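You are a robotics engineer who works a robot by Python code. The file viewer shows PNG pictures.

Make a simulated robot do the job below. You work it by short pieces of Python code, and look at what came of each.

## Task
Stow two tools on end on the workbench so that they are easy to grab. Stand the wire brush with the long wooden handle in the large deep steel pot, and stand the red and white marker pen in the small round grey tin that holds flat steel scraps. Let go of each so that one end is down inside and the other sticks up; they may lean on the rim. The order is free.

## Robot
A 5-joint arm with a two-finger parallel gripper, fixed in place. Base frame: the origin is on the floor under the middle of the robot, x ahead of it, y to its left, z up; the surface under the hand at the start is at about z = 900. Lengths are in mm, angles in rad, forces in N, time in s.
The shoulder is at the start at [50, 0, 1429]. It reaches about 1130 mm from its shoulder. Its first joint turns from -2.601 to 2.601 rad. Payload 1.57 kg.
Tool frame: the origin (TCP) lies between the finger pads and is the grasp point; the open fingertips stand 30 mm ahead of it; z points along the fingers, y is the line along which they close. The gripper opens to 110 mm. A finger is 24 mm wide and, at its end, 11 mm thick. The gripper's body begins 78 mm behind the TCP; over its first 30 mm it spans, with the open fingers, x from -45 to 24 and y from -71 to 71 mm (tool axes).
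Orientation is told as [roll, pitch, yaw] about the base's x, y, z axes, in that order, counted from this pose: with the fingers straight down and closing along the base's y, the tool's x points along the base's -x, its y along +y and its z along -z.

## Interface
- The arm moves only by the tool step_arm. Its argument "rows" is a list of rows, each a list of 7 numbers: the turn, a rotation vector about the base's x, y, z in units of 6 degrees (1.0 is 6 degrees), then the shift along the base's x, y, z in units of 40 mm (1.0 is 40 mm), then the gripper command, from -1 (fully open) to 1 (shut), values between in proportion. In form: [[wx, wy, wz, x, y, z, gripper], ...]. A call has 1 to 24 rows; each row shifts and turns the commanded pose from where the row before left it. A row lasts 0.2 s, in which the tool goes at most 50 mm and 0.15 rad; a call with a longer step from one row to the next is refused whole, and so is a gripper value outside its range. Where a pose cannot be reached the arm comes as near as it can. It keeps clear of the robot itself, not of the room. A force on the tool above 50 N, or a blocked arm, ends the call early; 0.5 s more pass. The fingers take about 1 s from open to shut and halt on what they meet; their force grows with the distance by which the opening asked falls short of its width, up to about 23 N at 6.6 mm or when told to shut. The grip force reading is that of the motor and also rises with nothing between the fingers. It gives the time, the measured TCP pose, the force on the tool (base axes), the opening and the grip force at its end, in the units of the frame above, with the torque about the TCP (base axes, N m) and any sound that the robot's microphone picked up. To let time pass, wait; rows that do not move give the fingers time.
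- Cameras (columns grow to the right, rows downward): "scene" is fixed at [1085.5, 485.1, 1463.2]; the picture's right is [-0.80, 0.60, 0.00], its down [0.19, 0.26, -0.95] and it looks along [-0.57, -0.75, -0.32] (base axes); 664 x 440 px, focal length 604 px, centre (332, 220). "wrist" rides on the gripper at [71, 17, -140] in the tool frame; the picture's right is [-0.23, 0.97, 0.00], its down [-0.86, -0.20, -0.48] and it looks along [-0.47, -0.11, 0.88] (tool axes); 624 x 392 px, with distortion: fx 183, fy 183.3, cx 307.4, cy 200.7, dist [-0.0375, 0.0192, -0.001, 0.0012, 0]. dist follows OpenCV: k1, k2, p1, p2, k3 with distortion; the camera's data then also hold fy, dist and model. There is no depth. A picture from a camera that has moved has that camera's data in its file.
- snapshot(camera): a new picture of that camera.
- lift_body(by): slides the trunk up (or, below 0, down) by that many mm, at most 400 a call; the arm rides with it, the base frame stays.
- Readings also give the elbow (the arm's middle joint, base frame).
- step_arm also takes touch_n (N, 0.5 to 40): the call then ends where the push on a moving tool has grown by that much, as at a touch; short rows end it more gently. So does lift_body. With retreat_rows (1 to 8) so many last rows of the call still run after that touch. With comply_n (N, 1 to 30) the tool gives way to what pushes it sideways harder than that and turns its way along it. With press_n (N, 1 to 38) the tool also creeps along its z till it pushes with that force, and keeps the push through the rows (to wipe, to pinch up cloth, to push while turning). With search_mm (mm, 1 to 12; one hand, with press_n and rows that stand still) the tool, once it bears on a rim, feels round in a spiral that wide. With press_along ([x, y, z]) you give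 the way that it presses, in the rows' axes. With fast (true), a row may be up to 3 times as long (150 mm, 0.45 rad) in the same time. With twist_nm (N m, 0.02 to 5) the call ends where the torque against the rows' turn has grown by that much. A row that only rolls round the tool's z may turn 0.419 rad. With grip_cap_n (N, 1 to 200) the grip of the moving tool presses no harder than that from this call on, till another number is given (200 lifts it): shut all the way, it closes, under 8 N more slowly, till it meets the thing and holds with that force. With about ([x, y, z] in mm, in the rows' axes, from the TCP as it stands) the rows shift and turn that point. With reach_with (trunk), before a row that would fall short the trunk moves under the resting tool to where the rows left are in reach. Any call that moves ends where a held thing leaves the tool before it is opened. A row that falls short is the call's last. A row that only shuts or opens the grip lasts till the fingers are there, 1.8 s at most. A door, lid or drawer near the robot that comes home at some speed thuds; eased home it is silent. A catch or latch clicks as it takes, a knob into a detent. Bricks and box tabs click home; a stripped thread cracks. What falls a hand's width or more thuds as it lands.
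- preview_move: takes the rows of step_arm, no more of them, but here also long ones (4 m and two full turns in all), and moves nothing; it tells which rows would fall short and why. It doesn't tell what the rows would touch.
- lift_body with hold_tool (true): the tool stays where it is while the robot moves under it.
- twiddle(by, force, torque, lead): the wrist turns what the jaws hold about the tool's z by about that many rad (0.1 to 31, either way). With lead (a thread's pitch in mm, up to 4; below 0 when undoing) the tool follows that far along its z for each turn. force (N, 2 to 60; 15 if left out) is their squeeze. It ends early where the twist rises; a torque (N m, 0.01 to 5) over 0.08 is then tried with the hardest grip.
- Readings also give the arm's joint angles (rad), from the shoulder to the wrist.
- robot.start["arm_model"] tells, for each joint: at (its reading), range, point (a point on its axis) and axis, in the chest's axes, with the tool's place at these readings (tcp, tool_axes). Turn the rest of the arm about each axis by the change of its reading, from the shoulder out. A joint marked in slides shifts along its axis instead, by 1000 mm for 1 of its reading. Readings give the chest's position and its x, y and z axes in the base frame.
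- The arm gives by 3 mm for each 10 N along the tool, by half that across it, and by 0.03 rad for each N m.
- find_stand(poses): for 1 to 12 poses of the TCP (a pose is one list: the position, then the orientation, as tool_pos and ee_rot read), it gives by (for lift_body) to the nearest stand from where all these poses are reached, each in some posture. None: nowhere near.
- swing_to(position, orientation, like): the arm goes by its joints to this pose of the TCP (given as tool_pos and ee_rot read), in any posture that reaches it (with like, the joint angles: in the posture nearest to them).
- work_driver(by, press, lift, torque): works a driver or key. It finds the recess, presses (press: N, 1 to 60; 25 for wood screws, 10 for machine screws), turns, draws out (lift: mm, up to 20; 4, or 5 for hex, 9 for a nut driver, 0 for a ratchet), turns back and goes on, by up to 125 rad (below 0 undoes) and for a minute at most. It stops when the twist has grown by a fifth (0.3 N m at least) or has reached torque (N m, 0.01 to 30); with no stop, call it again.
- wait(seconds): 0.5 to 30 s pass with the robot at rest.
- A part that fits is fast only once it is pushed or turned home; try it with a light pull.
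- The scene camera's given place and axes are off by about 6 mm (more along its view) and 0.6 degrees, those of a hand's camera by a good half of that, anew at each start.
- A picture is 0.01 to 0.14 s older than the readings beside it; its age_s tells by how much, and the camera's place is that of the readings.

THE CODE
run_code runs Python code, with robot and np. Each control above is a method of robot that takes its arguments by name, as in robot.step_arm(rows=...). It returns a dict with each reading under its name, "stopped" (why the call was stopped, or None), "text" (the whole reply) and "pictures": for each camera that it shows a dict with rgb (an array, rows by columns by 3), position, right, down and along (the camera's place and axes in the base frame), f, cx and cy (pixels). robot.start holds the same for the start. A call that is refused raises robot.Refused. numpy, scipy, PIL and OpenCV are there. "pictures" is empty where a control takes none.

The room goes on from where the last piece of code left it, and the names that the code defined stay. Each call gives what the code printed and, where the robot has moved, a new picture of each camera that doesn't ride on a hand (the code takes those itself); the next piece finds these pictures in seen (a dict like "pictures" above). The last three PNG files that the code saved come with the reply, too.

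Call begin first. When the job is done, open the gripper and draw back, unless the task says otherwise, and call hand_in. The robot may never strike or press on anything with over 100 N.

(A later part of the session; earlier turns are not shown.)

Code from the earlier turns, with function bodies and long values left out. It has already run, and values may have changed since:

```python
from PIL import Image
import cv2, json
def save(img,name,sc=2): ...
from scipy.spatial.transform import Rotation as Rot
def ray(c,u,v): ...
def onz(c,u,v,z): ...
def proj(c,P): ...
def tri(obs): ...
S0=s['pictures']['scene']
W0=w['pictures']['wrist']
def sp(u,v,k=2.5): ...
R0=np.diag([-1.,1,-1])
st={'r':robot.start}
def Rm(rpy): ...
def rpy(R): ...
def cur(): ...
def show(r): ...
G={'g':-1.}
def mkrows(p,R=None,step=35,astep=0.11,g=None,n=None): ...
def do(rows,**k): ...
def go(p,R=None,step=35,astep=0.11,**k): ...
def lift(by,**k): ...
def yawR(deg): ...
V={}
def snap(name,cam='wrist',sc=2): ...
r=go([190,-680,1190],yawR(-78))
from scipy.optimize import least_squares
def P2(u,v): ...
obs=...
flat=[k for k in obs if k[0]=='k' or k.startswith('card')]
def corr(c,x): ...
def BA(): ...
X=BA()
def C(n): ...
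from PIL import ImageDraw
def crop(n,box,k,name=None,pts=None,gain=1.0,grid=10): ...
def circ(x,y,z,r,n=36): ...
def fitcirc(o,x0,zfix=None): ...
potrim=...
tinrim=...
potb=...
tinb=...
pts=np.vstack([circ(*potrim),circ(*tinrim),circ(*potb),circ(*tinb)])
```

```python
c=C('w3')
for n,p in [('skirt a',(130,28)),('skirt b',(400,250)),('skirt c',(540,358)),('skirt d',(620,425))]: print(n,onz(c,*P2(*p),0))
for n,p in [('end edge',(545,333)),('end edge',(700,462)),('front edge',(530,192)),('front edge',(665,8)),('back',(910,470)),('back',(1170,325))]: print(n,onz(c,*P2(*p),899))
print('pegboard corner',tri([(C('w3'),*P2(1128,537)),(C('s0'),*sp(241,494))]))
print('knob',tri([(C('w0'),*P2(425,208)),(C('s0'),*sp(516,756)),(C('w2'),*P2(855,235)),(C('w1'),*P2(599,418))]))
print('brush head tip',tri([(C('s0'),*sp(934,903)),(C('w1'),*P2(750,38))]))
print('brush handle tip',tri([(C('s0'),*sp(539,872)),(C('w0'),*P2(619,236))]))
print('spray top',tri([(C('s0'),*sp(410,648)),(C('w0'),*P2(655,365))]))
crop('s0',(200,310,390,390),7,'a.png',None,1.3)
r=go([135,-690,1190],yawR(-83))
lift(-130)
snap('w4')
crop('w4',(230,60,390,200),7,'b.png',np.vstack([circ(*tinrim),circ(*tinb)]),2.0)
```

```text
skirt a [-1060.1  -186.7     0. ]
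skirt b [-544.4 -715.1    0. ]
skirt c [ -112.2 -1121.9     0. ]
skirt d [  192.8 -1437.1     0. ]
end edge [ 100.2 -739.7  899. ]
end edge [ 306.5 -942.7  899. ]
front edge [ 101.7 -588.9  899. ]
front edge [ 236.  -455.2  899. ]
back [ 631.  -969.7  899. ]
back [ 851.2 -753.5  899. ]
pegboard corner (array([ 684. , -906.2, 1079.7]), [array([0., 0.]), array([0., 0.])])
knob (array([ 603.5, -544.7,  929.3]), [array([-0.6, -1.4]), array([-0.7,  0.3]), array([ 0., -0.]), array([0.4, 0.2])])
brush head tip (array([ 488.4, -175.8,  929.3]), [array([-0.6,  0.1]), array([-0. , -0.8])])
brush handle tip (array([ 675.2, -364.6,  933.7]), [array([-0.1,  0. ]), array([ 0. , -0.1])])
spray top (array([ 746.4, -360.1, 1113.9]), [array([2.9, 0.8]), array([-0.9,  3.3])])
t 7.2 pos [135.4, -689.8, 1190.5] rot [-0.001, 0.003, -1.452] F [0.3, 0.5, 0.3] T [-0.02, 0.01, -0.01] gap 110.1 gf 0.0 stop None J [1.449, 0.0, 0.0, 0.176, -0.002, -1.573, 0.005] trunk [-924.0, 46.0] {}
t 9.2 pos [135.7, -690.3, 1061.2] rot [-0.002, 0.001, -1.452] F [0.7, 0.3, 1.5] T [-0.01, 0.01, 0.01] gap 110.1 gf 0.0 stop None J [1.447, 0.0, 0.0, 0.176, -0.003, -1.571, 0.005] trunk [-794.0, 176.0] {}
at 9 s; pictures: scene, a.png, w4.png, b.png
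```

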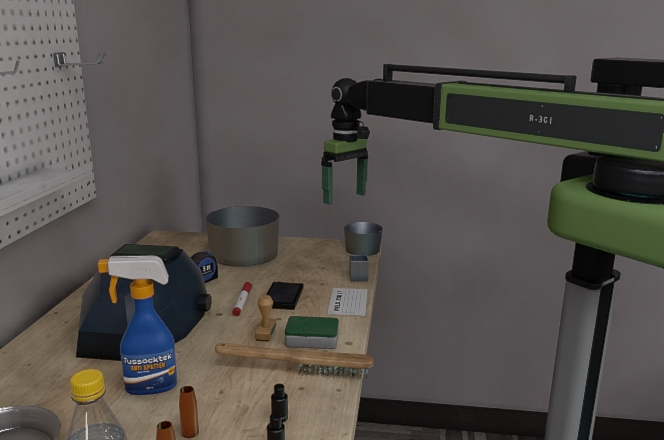

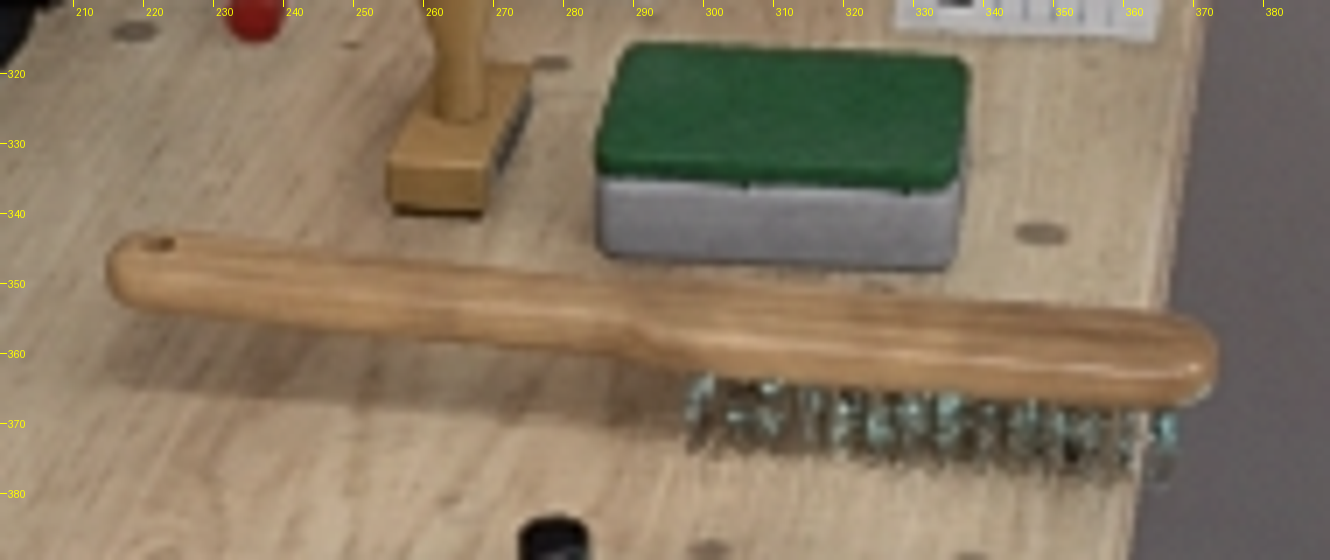

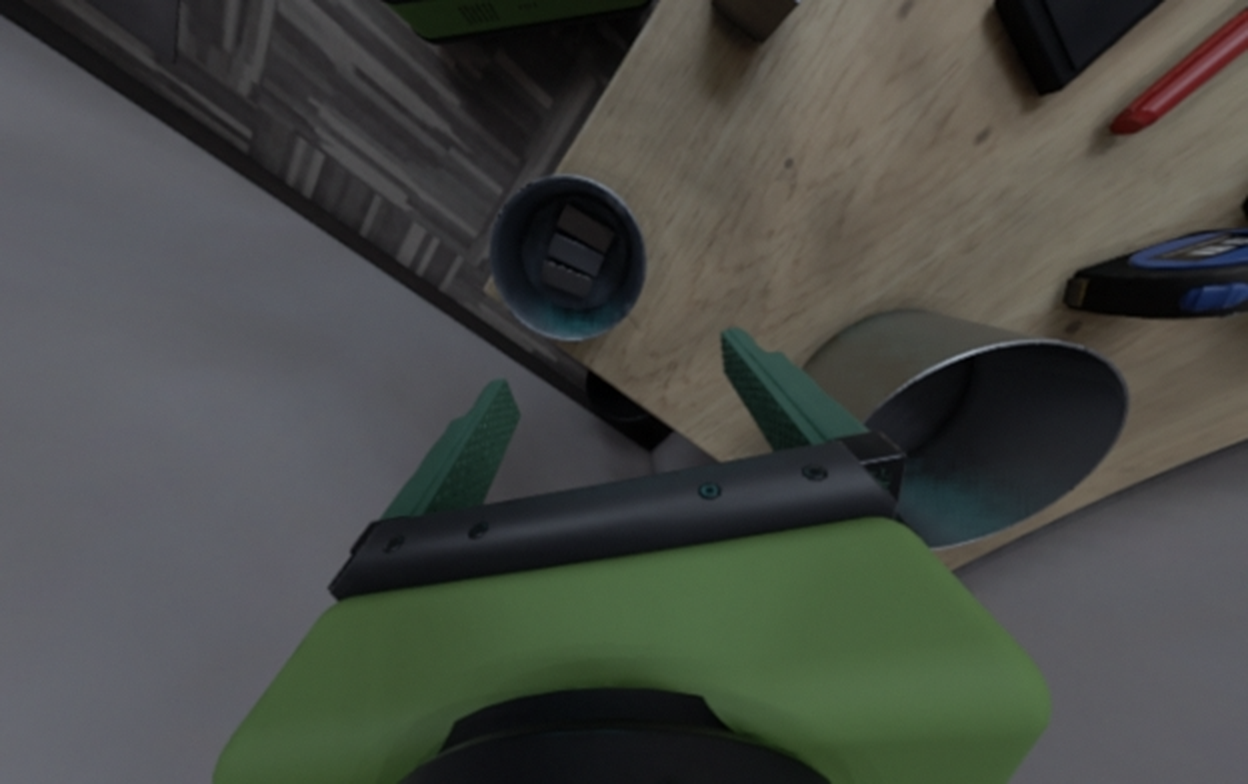

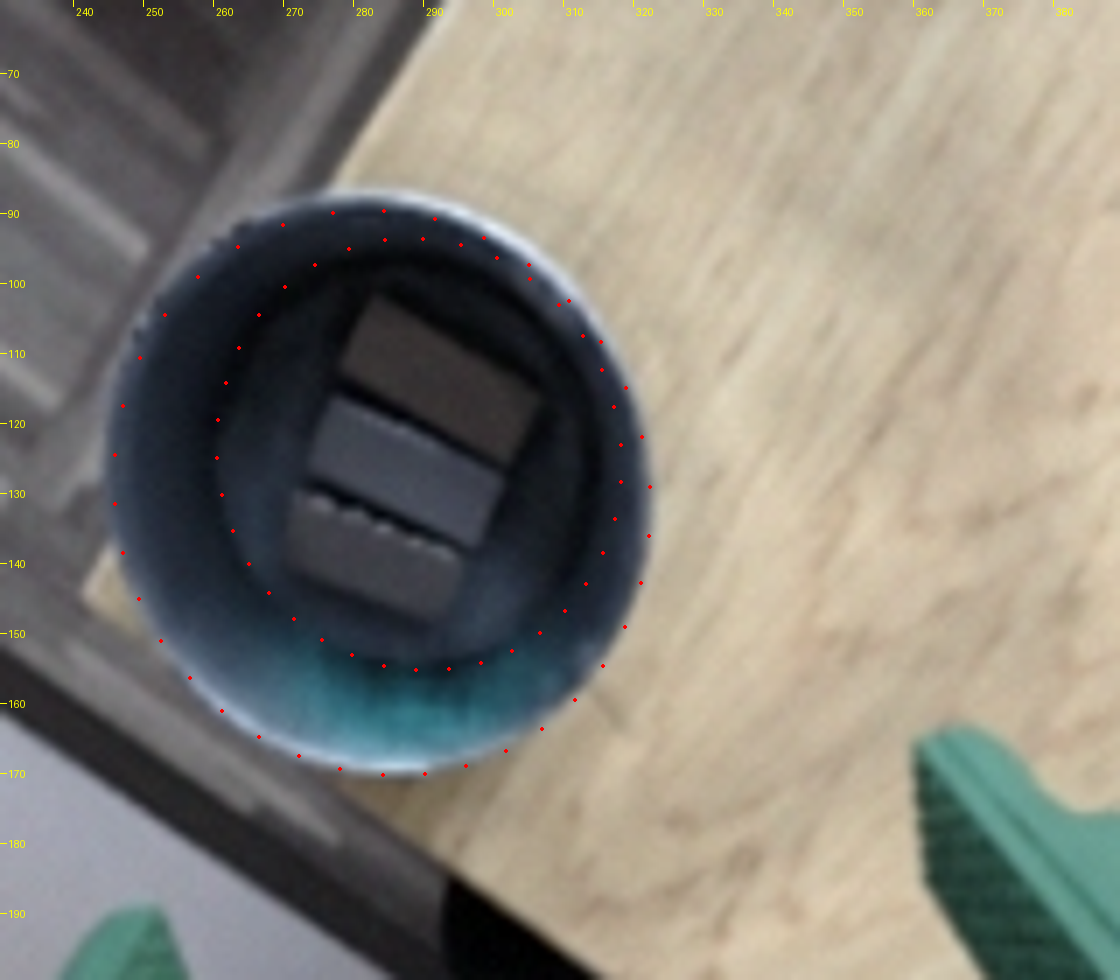

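```python
def cp(box,k,u,v): return (box[0]+u/k-.5,box[1]+v/k-.5)
b4=(230,60);b3=(225,85)
sc={'a1':((375,292),(432,218)),'a2':((545,398),(597,330)),'a3':((510,458),(560,398)),'a4':((338,365),(394,283)),'b1':((328,395),(388,310)),'b2':((503,475),(557,418)),'b3':((477,545),(527,483)),'b4':((303,470),(355,385)),'c1':((293,495),(343,405)),'c2':((465,557),(515,490)),'c3':((437,622),(490,550)),'c4':((285,562),(322,475))}
for n,(p4,p3) in sc.items():
    print(n,onz(C('w4'),*cp(b4,7,*p4),904),onz(C('w3'),*cp(b3,10,*p3),904))
tinrim=fitcirc([('s0',[sp(860,572),sp(956,572),sp(908,555),sp(908,588)]),('w2',[P2(275,190),P2(310,152),P2(388,232),P2(350,271),P2(358,172)]),('w3',[P2(481,245),P2(583,258),P2(530,198),P2(535,307)]),('w4',[cp(b4,7,*p) for p in [(104,460),(380,191),(652,500),(390,773),(560,280),(190,680),(200,250),(590,680)]])],tinrim)
fl=fitcirc([('w4',[cp(b4,7,*p) for p in [(222,430),(400,252),(594,470),(420,655),(530,310),(280,300),(550,590)]])],tinb,901)
lift(130)
go([513,-559,1190],yawR(-40.6))
snap('w5')
```

```text
a1 [ 105.5 -607.7  904. ] [ 106.3 -608.5  904. ]
a2 [ 138.  -631.7  904. ] [ 139.1 -631.1  904. ]
a3 [ 129.1 -642.7  904. ] [ 129.9 -644.5  904. ]
a4 [  95.4 -620.3  904. ] [  96.7 -620.6  904. ]
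b1 [  92.2 -625.7  904. ] [  94.7 -625.8  904. ]
b2 [ 127.1 -645.9  904. ] [ 128.9 -648.5  904. ]
b3 [ 119.5 -659.8  904. ] [ 121.  -661.9  904. ]
b4 [  84.  -639.8  904. ] [  85.5 -640.4  904. ]
c1 [  80.8 -644.6  904. ] [  82.3 -644.4  904. ]
c2 [ 116.4 -662.1  904. ] [ 118.1 -663.3  904. ]
c3 [ 108.  -675.6  904. ] [ 111.1 -676.   904. ]
c4 [  76.1 -658.4  904. ] [  75.5 -658.7  904. ]
[ 106.2 -644.4  953.7   50. ] [ 0.4 -0.7 -0.2  0.9  0.1 -1.5 -0.5  0.3 -1.2 -1.1  0.4 -0.5  0.1  0.6
  1.1 -0.1 -0.1  0.1 -0.1  1.1 -0.1]
[ 106.3 -642.1 2010.7   41.1] [-0.2  0.2 -0.1  0.2 -0.1  0.1 -0. ]
t 11.1 pos [135.0, -690.1, 1190.7] rot [-0.002, 0.001, -1.452] F [1.5, 0.3, 0.7] T [-0.02, 0.02, 0.04] gap 110.1 gf 0.0 stop None J [1.447, 0.0, 0.0, 0.176, -0.002, -1.571, 0.005] trunk [-924.0, 46.0] {}
t 14.1 pos [513.9, -557.4, 1190.6] rot [-0.003, 0.0, -0.707] F [0.4, -0.1, 0.1] T [-0.02, -0.02, 0.0] gap 110.1 gf 0.1 stop None J [0.876, 0.0, 0.0, 0.206, -0.005, -1.573, -0.168] trunk [-924.0, 46.0] {}
at 14 s; pictures: scene, w5.png
```

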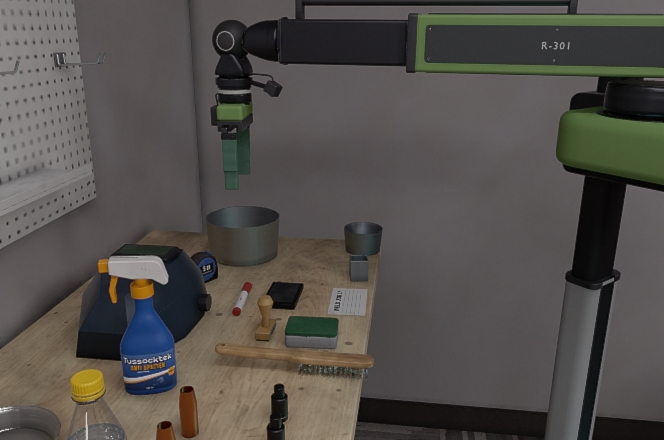

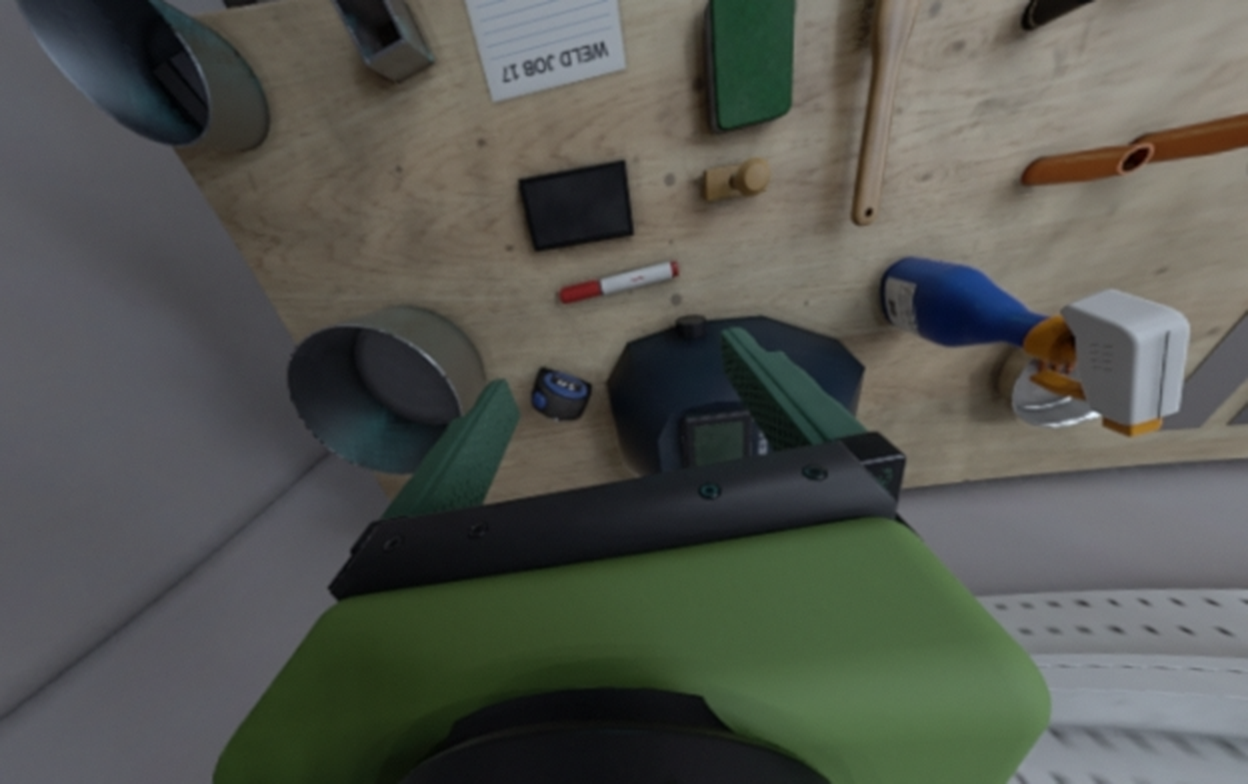

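```python
def ortho(n,cx,cy,z,half=150,k=3,name=None,gain=1.3,pts=None):
    N=int(2*half*k); xs=cx+(np.arange(N)+.5)/k-half; ys=cy-((np.arange(N)+.5)/k-half)
    XX,YY=np.meshgrid(xs,ys); P=np.stack([XX.ravel(),YY.ravel(),np.full(XX.size,z)],1)
    c=C(n);Q=P-c['position'];x=Q@c['right']/(Q@c['along']);y=Q@c['down']/(Q@c['along'])
    if 'dist' in c:
        k1,k2,p1,p2,k3=c['dist'];r2=x*x+y*y;f=1+k1*r2+k2*r2*r2
        x,y=x*f+2*p1*x*y+p2*(r2+2*x*x),y*f+p1*(r2+2*y*y)+2*p2*x*y
    u=(c['cx']+c['f']*x).reshape(N,N).astype(np.float32);v=(c['cy']+c.get('fy',c['f'])*y).reshape(N,N).astype(np.float32)
    a=cv2.remap(c['rgb'],u,v,cv2.INTER_CUBIC)
    im=Image.fromarray(np.clip(a*gain,0,255).astype(np.uint8));d=ImageDraw.Draw(im)
    g=20 if half>60 else 10
    for X_ in range(int((cx-half)//g+1)*g,int(cx+half),g):
        uu=(X_-cx+half)*k; d.text((uu+2,2),str(X_),fill='yellow')
        for Y_ in range(int((cy-half)//g+1)*g,int(cy+half),g):
            vv=(cy+half-Y_)*k; d.line([uu-2,vv,uu+2,vv],fill='yellow');d.line([uu,vv-2,uu,vv+2],fill='yellow'); d.text((2,vv-5),str(Y_),fill='yellow')
    if pts is not None:
        for p in pts:
            uu=(p[0]-cx+half)*k;vv=(cy+half-p[1])*k;d.ellipse([uu-2,vv-2,uu+2,vv+2],fill='red')
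    if name: im.save(name)
    return im
ortho('w5',530,-560,908,170,3,'a.png')
for n,o in {'win1':[('w0',(305,255)),('w2',(905,325)),('w5',(682,414))],'win2':[('w0',(390,297)),('w2',(993,288)),('w5',(748,410))],'win3':[('w0',(360,403)),('w2',(1004,393))],'h1':[('w0',(361,184)),('w5',(627,343)),('w2',(778,289))],'h2':[('w5',(763,316)),('w2',(925,196)),('w0',(512,263))],'h3':[('w5',(608,384)),('w0',(272,222))],'h4':[('w5',(865,368)),('w0',(565,340)),('w2',(1117,186))]}.items():
    print(n,tri([(C(a),*P2(*b)) for a,b in o]))
ortho('w1',580,-270,935,170,3,'b.png')
```

```text
win1 (array([ 623.1, -604.9, 1029.7]), [array([ 0.7, -0.7]), array([0.1, 0. ]), array([-0.1,  0.8])])
win2 (array([ 670. , -560.8, 1030.3]), [array([-1.5,  1.2]), array([-1.5, -0.7]), array([ 0.9, -0.6])])
win3 (array([ 753.2, -640.1, 1028.5]), [array([-0.4,  0.5]), array([-0.4, -0.6])])
h1 (array([ 567. , -615.1,  895. ]), [array([0.2, 0.3]), array([-0.6,  0.2]), array([ 0.3, -0.5])])
h2 (array([ 678.2, -489.9,  893.2]), [array([-1. , -0.2]), array([ 1. , -0.5]), array([0.1, 0.4])])
h3 (array([ 577.1, -661. ,  958.1]), [array([1. , 6.7]), array([ 4. , -7.6])])
h4 (array([ 768.6, -457.7,  965.8]), [array([-0.5, -4.3]), array([-5.6,  6.7]), array([ 2.2, -6.7])])
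at 14 s; pictures: a.png, b.png
```

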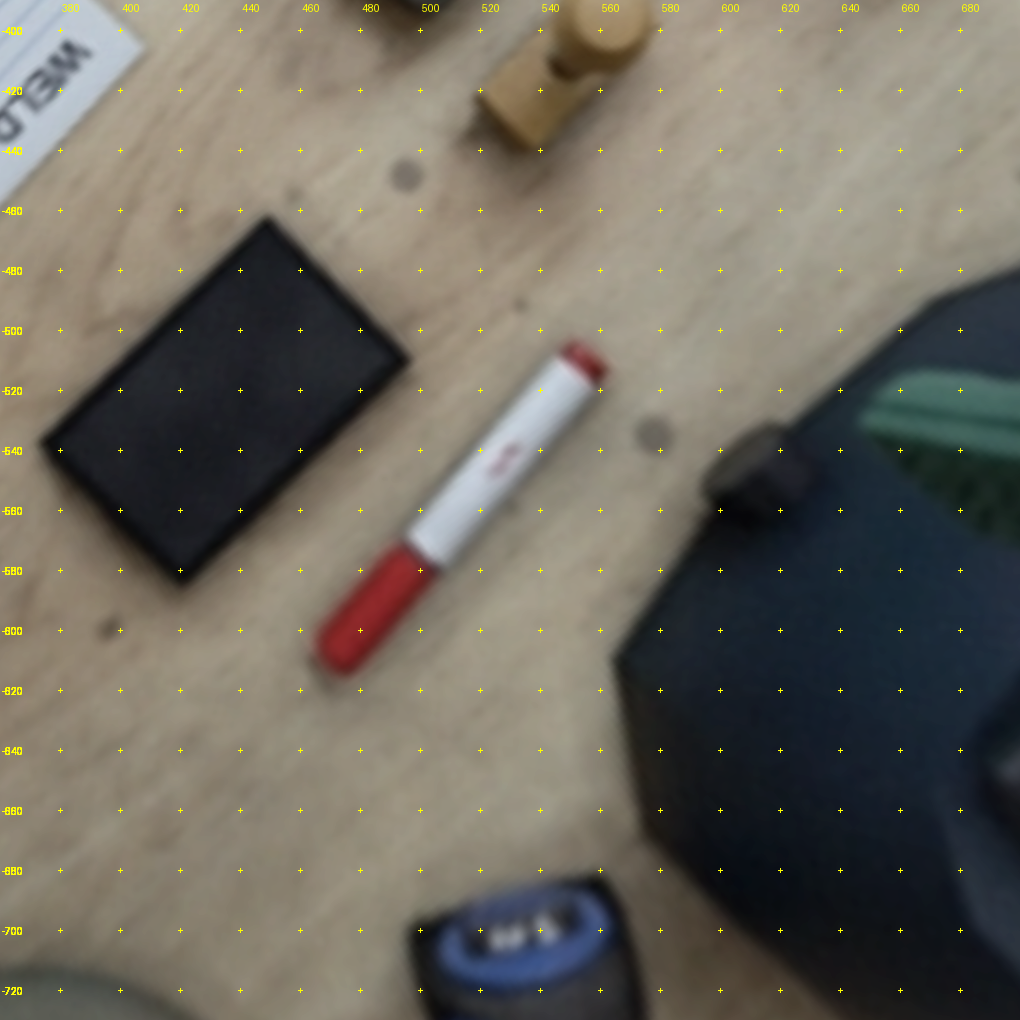

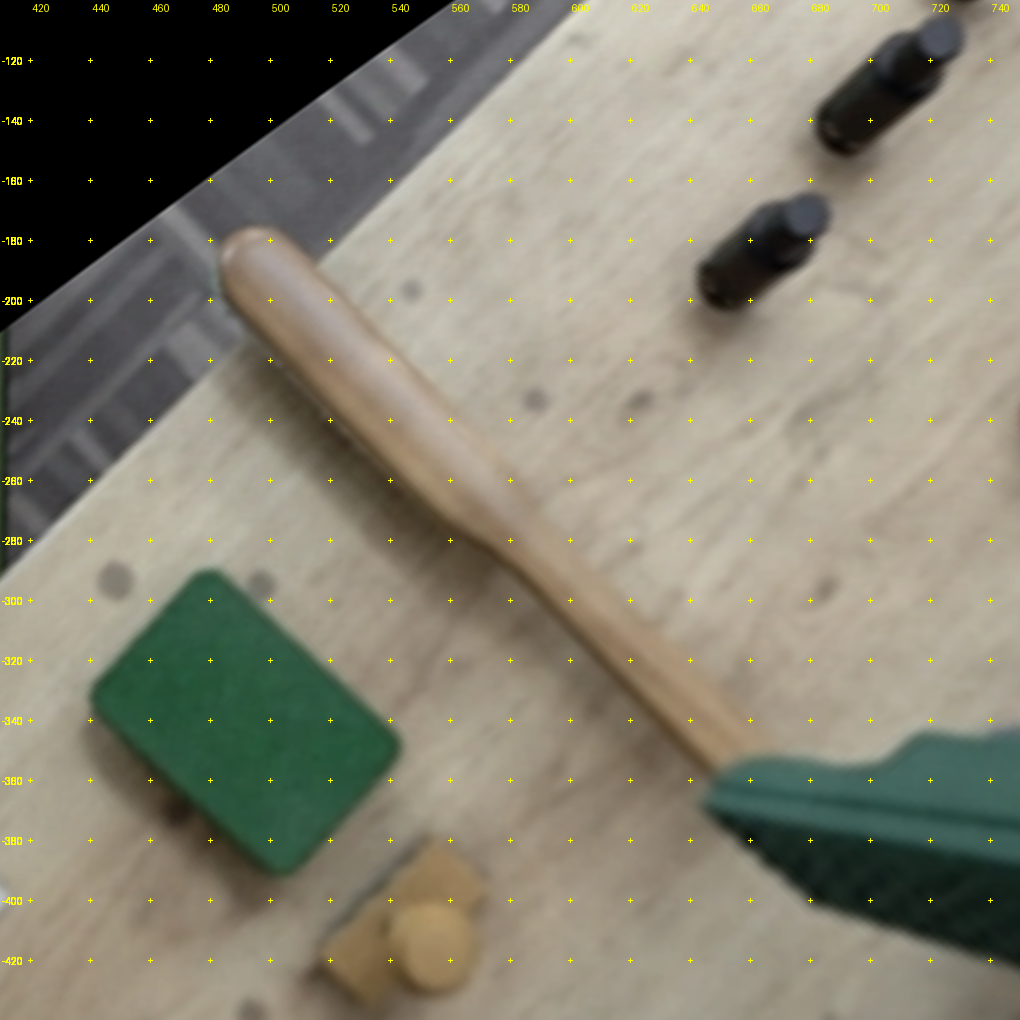

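```python
LW=238.
def tiltR(yaw,tilt):
    # tilt>0: fingers point toward the camera side (+x of the upright tool)
    return yawR(yaw)@Rot.from_euler('y',np.radians(tilt)).as_matrix()
def wrows(p,R,step=30,astep=0.1,n=None):
    p0,Rc=cur(); w0=p0-LW*Rc[:,2]; w1=np.array(p,float)-LW*R[:,2]; dz=w1[2]-w0[2]; w1[2]=w0[2]
    rv=Rot.from_matrix(R@Rc.T).as_rotvec()
    if n is None:
        n=int(max(1,np.ceil(np.linalg.norm(rv)/astep)))
        while True:
            ps=np.array([w0+(w1-w0)*t+LW*(Rot.from_rotvec(rv*t).as_matrix()@Rc)[:,2] for t in np.linspace(0,1,n+1)])
            if np.linalg.norm(np.diff(ps,axis=0),axis=1).max()<=step: break
            n+=1
    ps=np.array([w0+(w1-w0)*t+LW*(Rot.from_rotvec(rv*t).as_matrix()@Rc)[:,2] for t in np.linspace(0,1,n+1)])
    return [list(rv/n/np.radians(6))+list(d/40)+[G['g']] for d in np.diff(ps,axis=0)],dz
def gow(p,R,step=30,astep=0.1,**k):
    rows,dz=wrows(p,R,step,astep); do(rows,**k); return p[2]-cur()[0][2]
def grip(mm,n=5,**k):
    G['g']=float(np.clip(1-2*mm/110,-1,1)); return do([[0,0,0,0,0,0,G['g']]]*n,**k)
u=np.array([-0.645,-0.764,0]); tail=np.array([557,-507,908.])
Rp=tiltR(-130.2,25); print(Rp.round(2).tolist())
gp=tail+108*u; Pp=gp-28*Rp[:,2]; print(Pp)
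G['g']=1-2*48/110
rows,dz=wrows(Pp,Rp); print(dz,len(rows)); print(robot.preview_move(rows=[[float(x) for x in q] for q in rows])['text'])
dz=gow(Pp,Rp); print(dz)
lift(dz+75)
snap('w6')
ortho('w6',513,-559,908,90,5,'a.png',pts=[tail,gp])
```

```text
[[0.58, 0.76, 0.27], [0.69, -0.65, 0.32], [0.42, 0.0, -0.91]]
[ 479.7 -598.6  933.4]
-279.5210576490542 17
every row is in reach
t 18.2 pos [478.7, -600.6, 1213.0] rot [0.005, 0.434, -2.277] F [-0.5, 0.9, -0.3] T [0.0, -0.01, -0.01] gap 47.7 gf 0.1 stop None J [1.077, 0.0, 0.0, 0.246, 0.408, -1.719, 1.232] trunk [-924.0, 46.0] {}
-279.6233819629738
t 20.9 pos [477.3, -599.3, 1010.1] rot [0.005, 0.434, -2.275] F [-0.1, 0.3, 0.9] T [0.0, 0.03, -0.02] gap 47.7 gf 0.3 stop None J [1.079, 0.0, 0.0, 0.246, 0.408, -1.719, 1.23] trunk [-720.0, 250.0] {}
at 21 s; pictures: scene, w6.png, a.png
```

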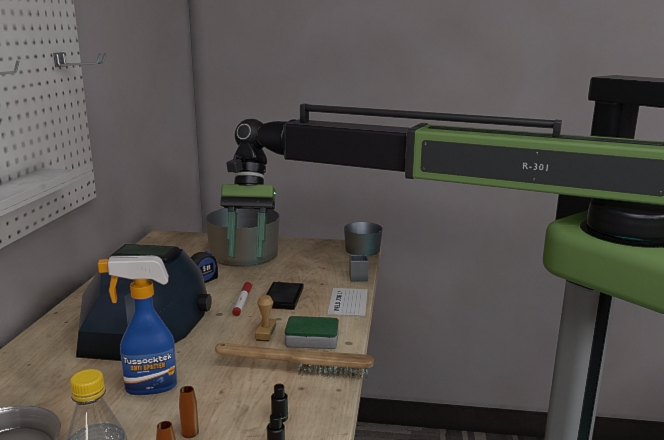

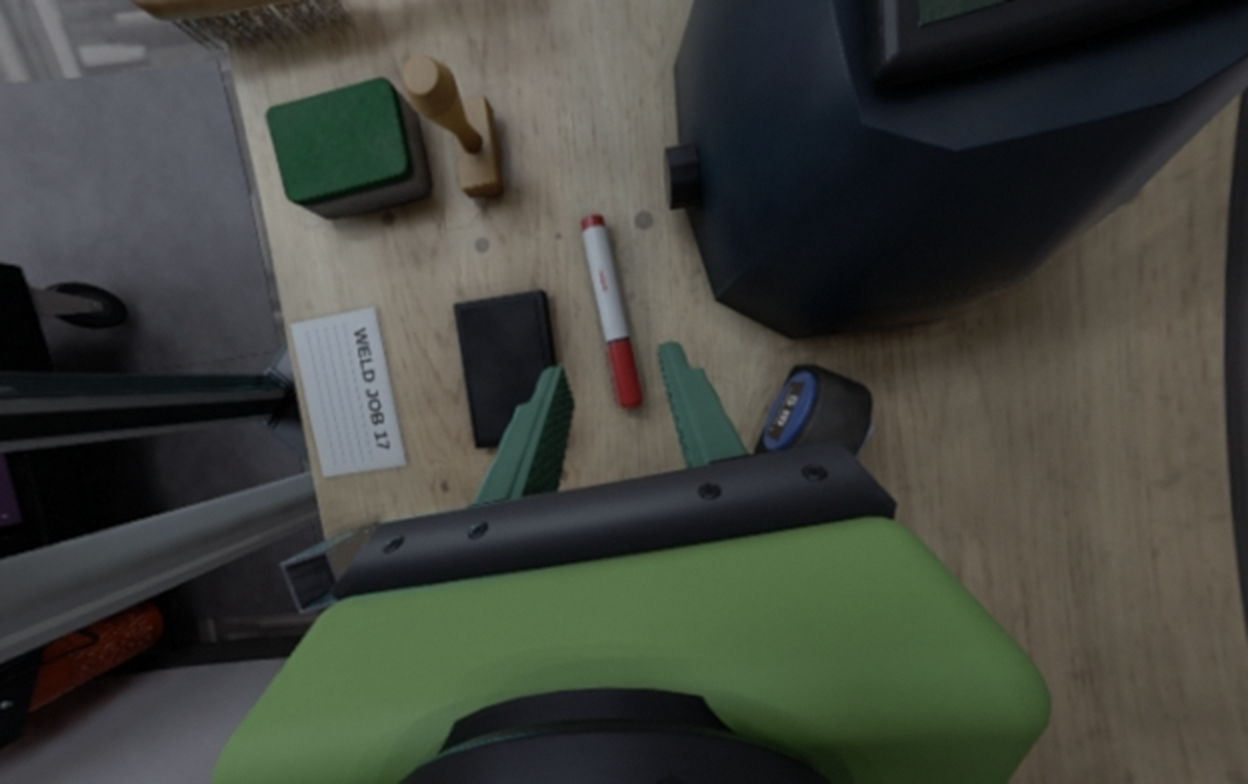

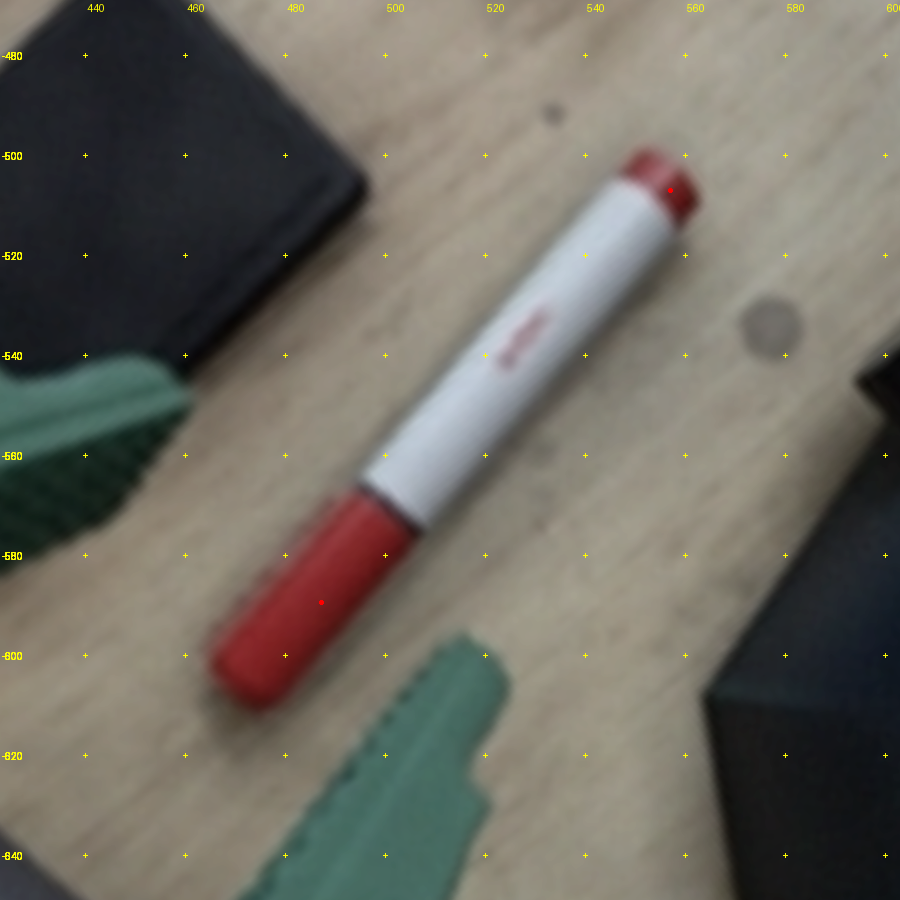

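```python
gow(np.array([479.7,-596,1010]),Rp)
lift(-60)
snap('w7')
r=lift(-22,touch_n=3);print(r['text'])
snap('w8')
```

```text
t 21.7 pos [481.4, -596.3, 1009.3] rot [-0.004, 0.442, -2.273] F [0.2, 0.1, -0.1] T [0.01, 0.0, -0.01] gap 47.7 gf 0.1 stop None J [1.073, 0.0, 0.0, 0.248, 0.412, -1.73, 1.23] trunk [-720.0, 250.0] {}
t 22.9 pos [480.5, -596.2, 949.6] rot [-0.003, 0.441, -2.273] F [0.5, 0.0, -0.3] T [0.0, -0.01, -0.01] gap 47.7 gf 0.2 stop None J [1.073, 0.0, 0.0, 0.248, 0.412, -1.728, 1.23] trunk [-660.0, 310.0] {}
t 25.1 pos [479.3, -596.3, 934.1] rot [-0.002, 0.441, -2.271] F [-0.2, 1.5, 1.7] T [-0.05, -0.02, 0.01] gap 47.4 gf 0.0 stop the force on the tool changed by as much as was asked; the commanded pose is now the measured one J [1.075, 0.0, 0.0, 0.246, 0.414, -1.728, 1.23] trunk [-643.0, 327.0] {}
time: 25.1
tool_pos: [479.3, -596.3, 934.1]
ee_rot: [-0.002, 0.441, -2.271]
contact_force: [-0.2, 1.5, 1.7]
torque: [-0.05, -0.02, 0.01]
finger_gap: 47.4
gripper_force: 0.0
joint angles: [1.075, 0.0, 0.0, 0.246, 0.414, -1.728, 1.23]
elbow: [366.9, -587.2, 1148.5]
trunk travel left (down, up): [-643.0, 327.0]
chest position: [0.8, -0.4, 1146.5]
chest axes: [[1.0, 0.0, 0.0003], [0.0, 1.0, -0.0002], [-0.0003, 0.0002, 1.0]]
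stopped: the force on the tool changed by as much as was asked; the commanded pose is now the measured one
at 25 s; pictures: scene, w7.png, w8.png
```

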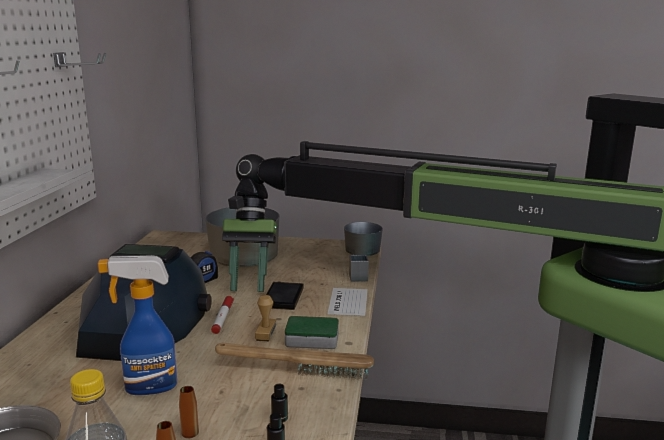

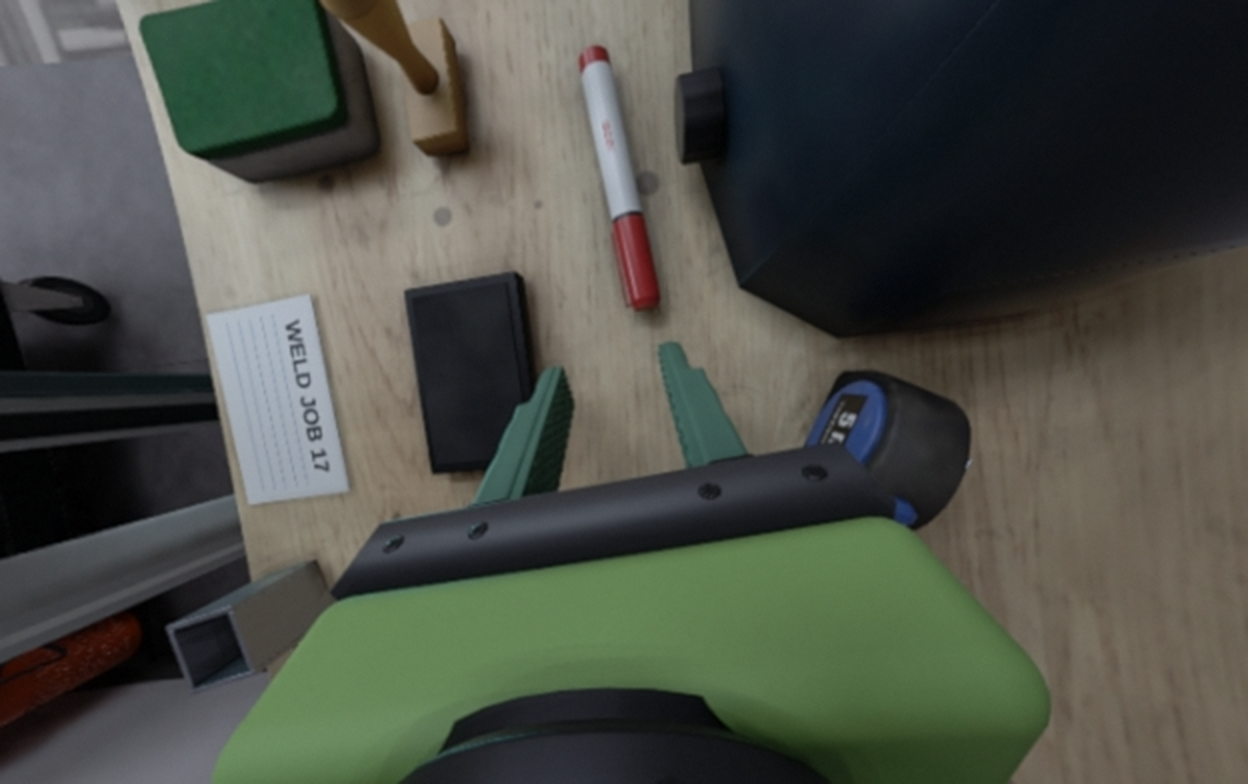

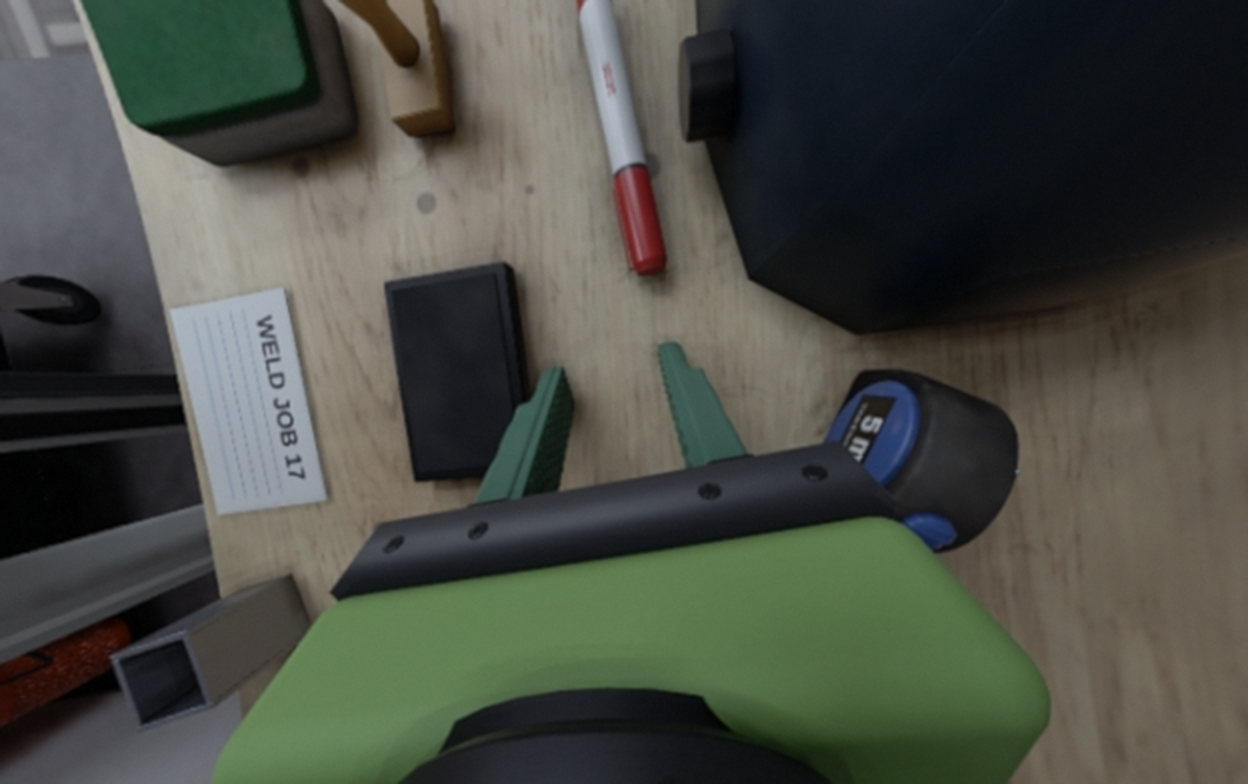

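```python
lift(25)
r=robot.wait(seconds=2);st['r']=r;print(r['text'])
snap('w9')
ims=[ortho(n,570,-520,909,110,3) for n in('w7','w8','w9')]
o=Image.new('RGB',(1980,660))
for i,m in enumerate(ims):o.paste(m,(660*i,0))
o.save('a.png')
ortho('w9',570,-520,909,100,5,'b.png')
```

```text
t 26.0 pos [480.5, -598.3, 957.3] rot [-0.002, 0.437, -2.274] F [0.1, 0.7, -0.2] T [-0.02, 0.01, -0.01] gap 48.0 gf 0.0 stop None J [1.075, 0.0, 0.0, 0.248, 0.412, -1.728, 1.23] trunk [-668.0, 302.0] {}
time: 28.0
tool_pos: [480.5, -598.3, 957.2]
ee_rot: [-0.002, 0.439, -2.274]
contact_force: [-0.7, -0.3, 0.3]
mean force: [-0.08, -0.14, 0.11]
torque: [0.01, 0.01, 0.01]
finger_gap: 48.0
gripper_force: 0.0
joint angles: [1.075, 0.0, 0.0, 0.248, 0.412, -1.728, 1.23]
elbow: [367.1, -584.4, 1171.4]
trunk travel left (down, up): [-668.0, 302.0]
chest position: [-0.0, -0.4, 1173.1]
chest axes: [[1.0, 0.0, 0.0001], [0.0, 1.0, 0.0], [-0.0001, 0.0, 1.0]]
at 28 s; pictures: scene, w9.png, a.png, b.png
```

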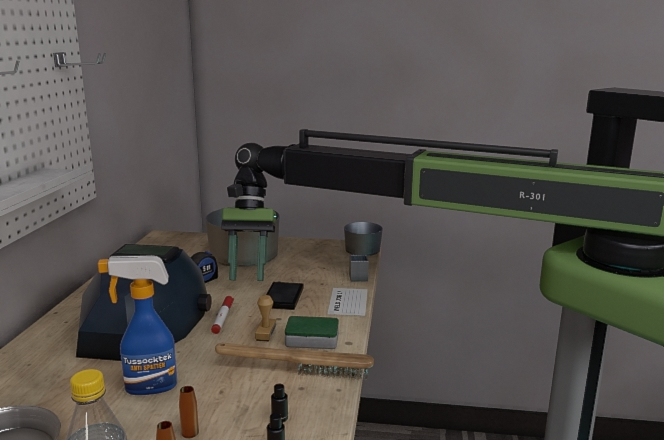

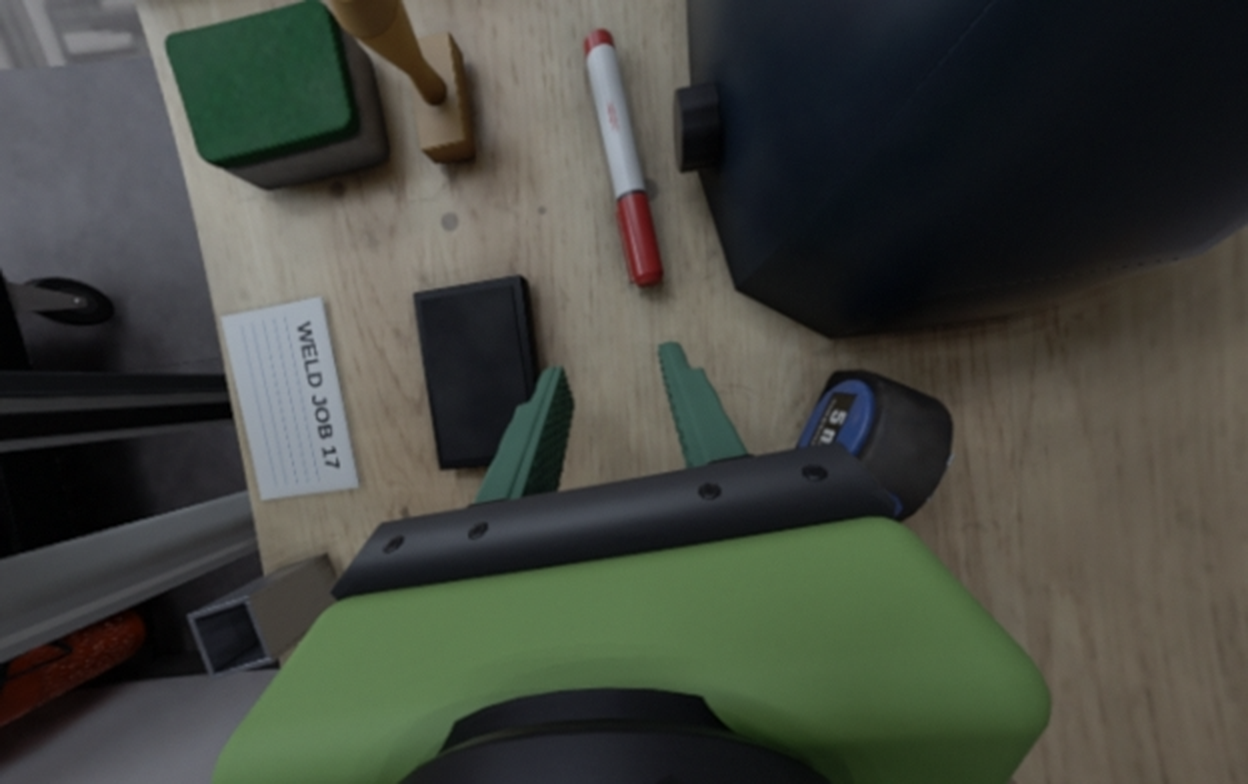

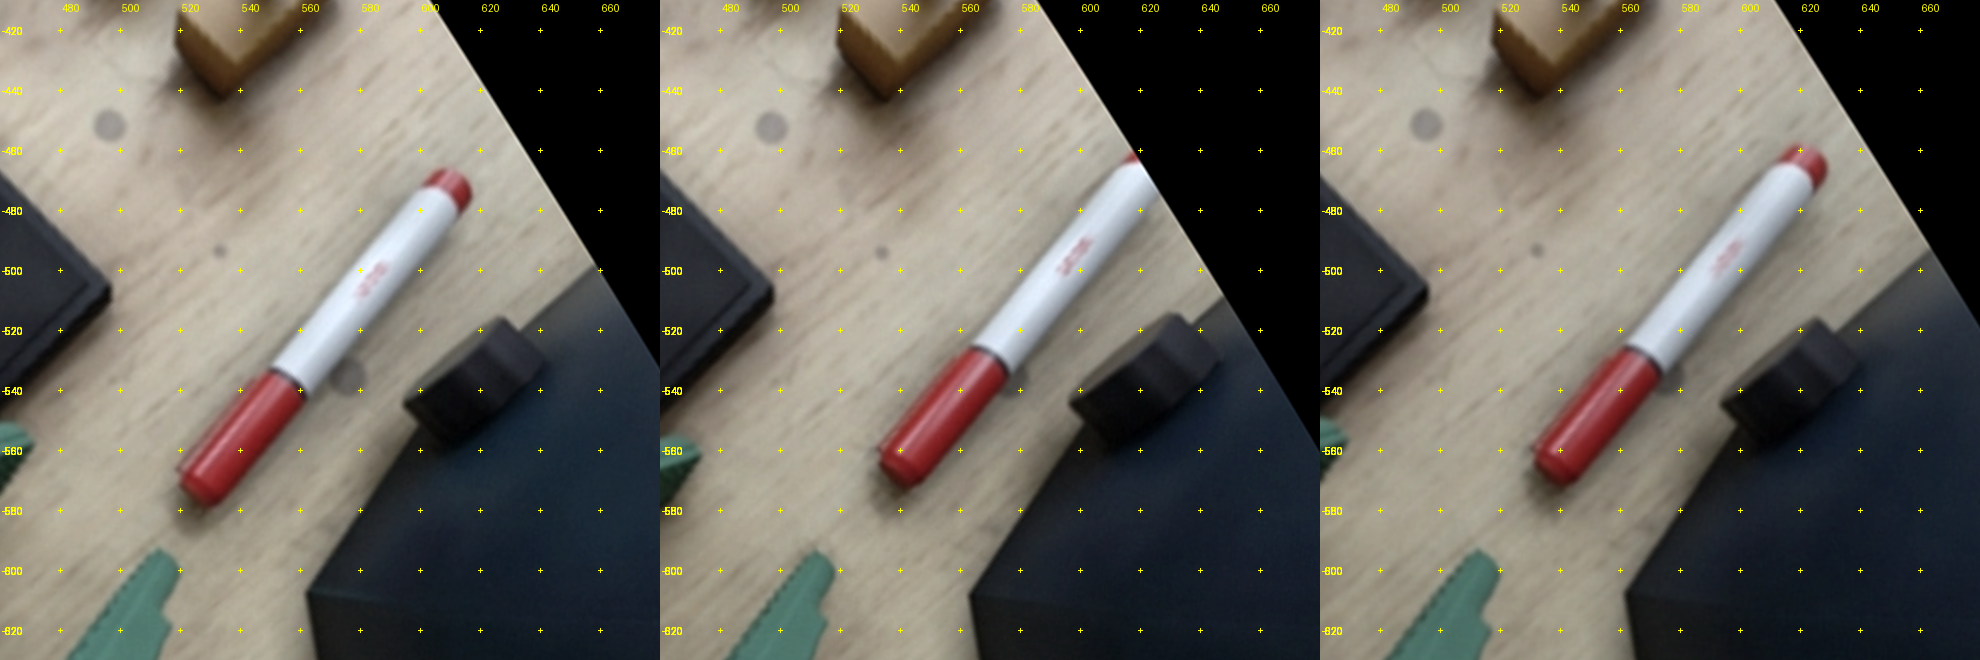

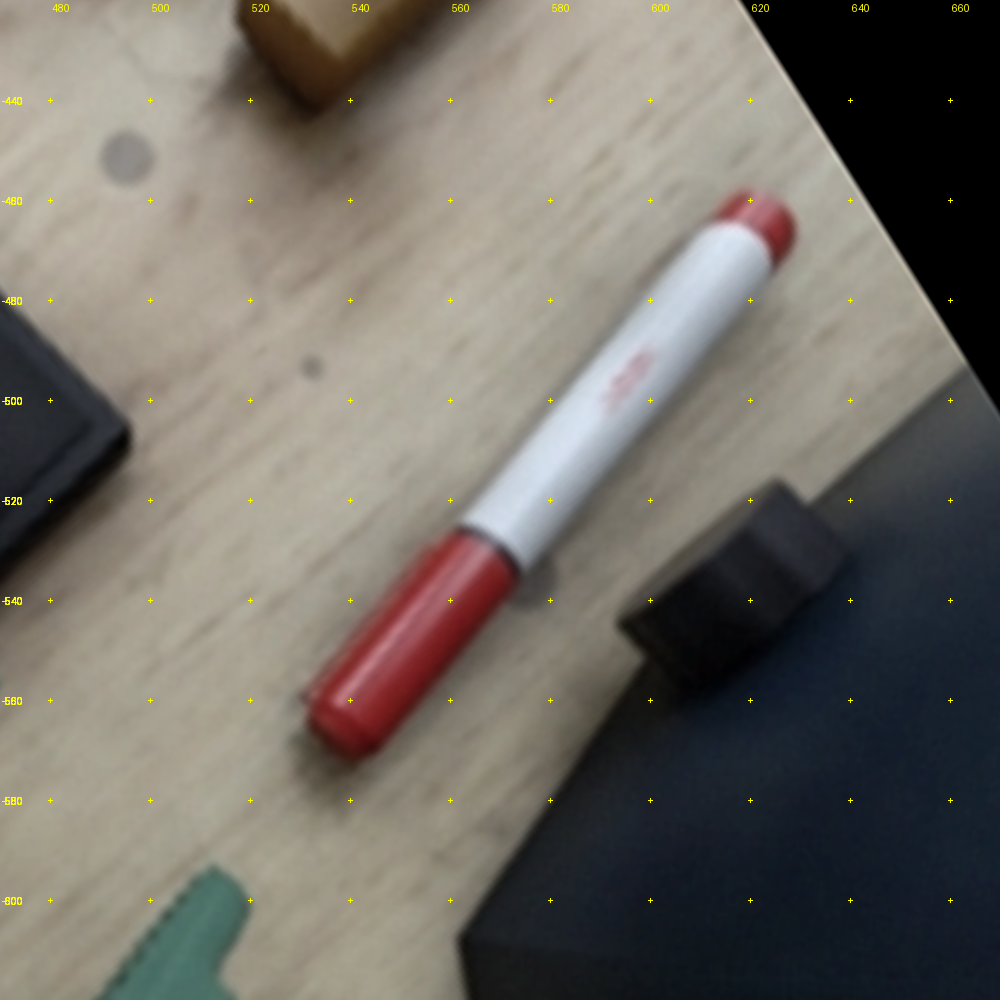

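```python
u=np.array([537-624,-567+462,0.]);u/=np.linalg.norm(u); tail=np.array([624,-462.5,909.]); gp=tail+112*u
lat=np.array([-u[1],u[0],0]); print(u.round(3).tolist(),gp,lat.round(3).tolist())
def al(P): return np.array([-(P-gp)@u,(P-gp)@lat,P[2]])
for n,o in {'h1':[('w6',(716,298)),('w9',(735,289)),('w5',(627,343))],'h5':[('w6',(793,338)),('w9',(828,336)),('w5',(608,384))],'plat1':[('w6',(863,124)),('w5',(672,413)),('w2',(890,335))],'plat2':[('w6',(957,149)),('w5',(657,440)),('w2',(877,367))],'win':[('w6',(874,82)),('w5',(682,414)),('w2',(905,325))]}.items():
    P,e=tri([(C(a),*P2(*b)) for a,b in o]);print(n,P,al(P),e)
c=C('w9');p,R=c['pose']
for n,q in [('railL',(378,523)),('railR',(843,446)),('railL2',(333,595)),('railR2',(895,505)),('green L',(216,770)),('greenR',(1050,700)),('tipL',(560,368)),('tipR',(661,345))]:
    d=R.T@ray(c,*P2(*q));o=R.T@(c['position']-p)
    print(n,'at x=24',o+d*(24-o[0])/d[0],'at x=12',o+d*(12-o[0])/d[0])
a=crop('w6',(310,50,380,130),8,None,None,2.5);b=crop('w9',(315,25,385,105),8,None,None,2.5);c_=crop('s0',(180,265,250,345),8,None,None,2.5)
o=Image.new('RGB',(1680,640));o.paste(a,(0,0));o.paste(b,(560,0));o.paste(c_,(1120,0));o.save('a.png')
crop('w5',(290,140,420,250),8,'b.png',None,2.5)
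crop('w2',(370,80,570,230),6,'c.png',None,2.5)
```

```text
[-0.638, -0.77, 0.0] [ 552.5 -548.7  909. ] [0.77, -0.638, 0.0]
h1 [ 562.  -607.8  915.1] [-39.4  44.9 915.1] [array([-0.4,  0.7]), array([ 1.7, -1.4]), array([-0.2, -0.5])]
h5 [ 575.9 -666.7  905.3] [-76.   93.2 905.3] [array([ 0.1, -0.3]), array([ 4. , -0.4]), array([-0.3, -1.5])]
plat1 [ 616.9 -612.2 1023.8] [  -7.8   90.  1023.8] [array([ 5.9, -1.4]), array([-0.4,  0.7]), array([-0.3, -2.9])]
plat2 [ 624.9 -643.7 1024.4] [ -26.9  116.3 1024.4] [array([3.7, 1.3]), array([0.1, 0.2]), array([ 0.3, -1.5])]
win [ 622.3 -603.9 1029.4] [   2.    88.9 1029.4] [array([ 1.5, -0.3]), array([-0.1,  0.1]), array([-0.1, -0.7])]
railL at x=24 [ 24.  -56.2 -80. ] at x=12 [ 12.  -72.6 -65.7]
railR at x=24 [ 24.   48.3 -82.1] at x=12 [ 12.   56.4 -68.3]
railL2 at x=24 [ 24.  -54.2 -98.5] at x=12 [ 12.  -70.  -88.5]
railR2 at x=24 [ 24.   48.  -98.2] at x=12 [ 12.   55.9 -88.2]
green L at x=24 [  24.   -51.9 -122.1] at x=12 [  12.   -67.2 -117.7]
greenR at x=24 [  24.    45.4 -123.6] at x=12 [  12.    52.8 -119.4]
tipL at x=24 [ 24.  -21.1  -6.2] at x=12 [ 12.  -29.2  25.3]
tipR at x=24 [24.  20.  -5.4] at x=12 [12.  21.4 26.2]
at 28 s; pictures: a.png, b.png, c.png
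```

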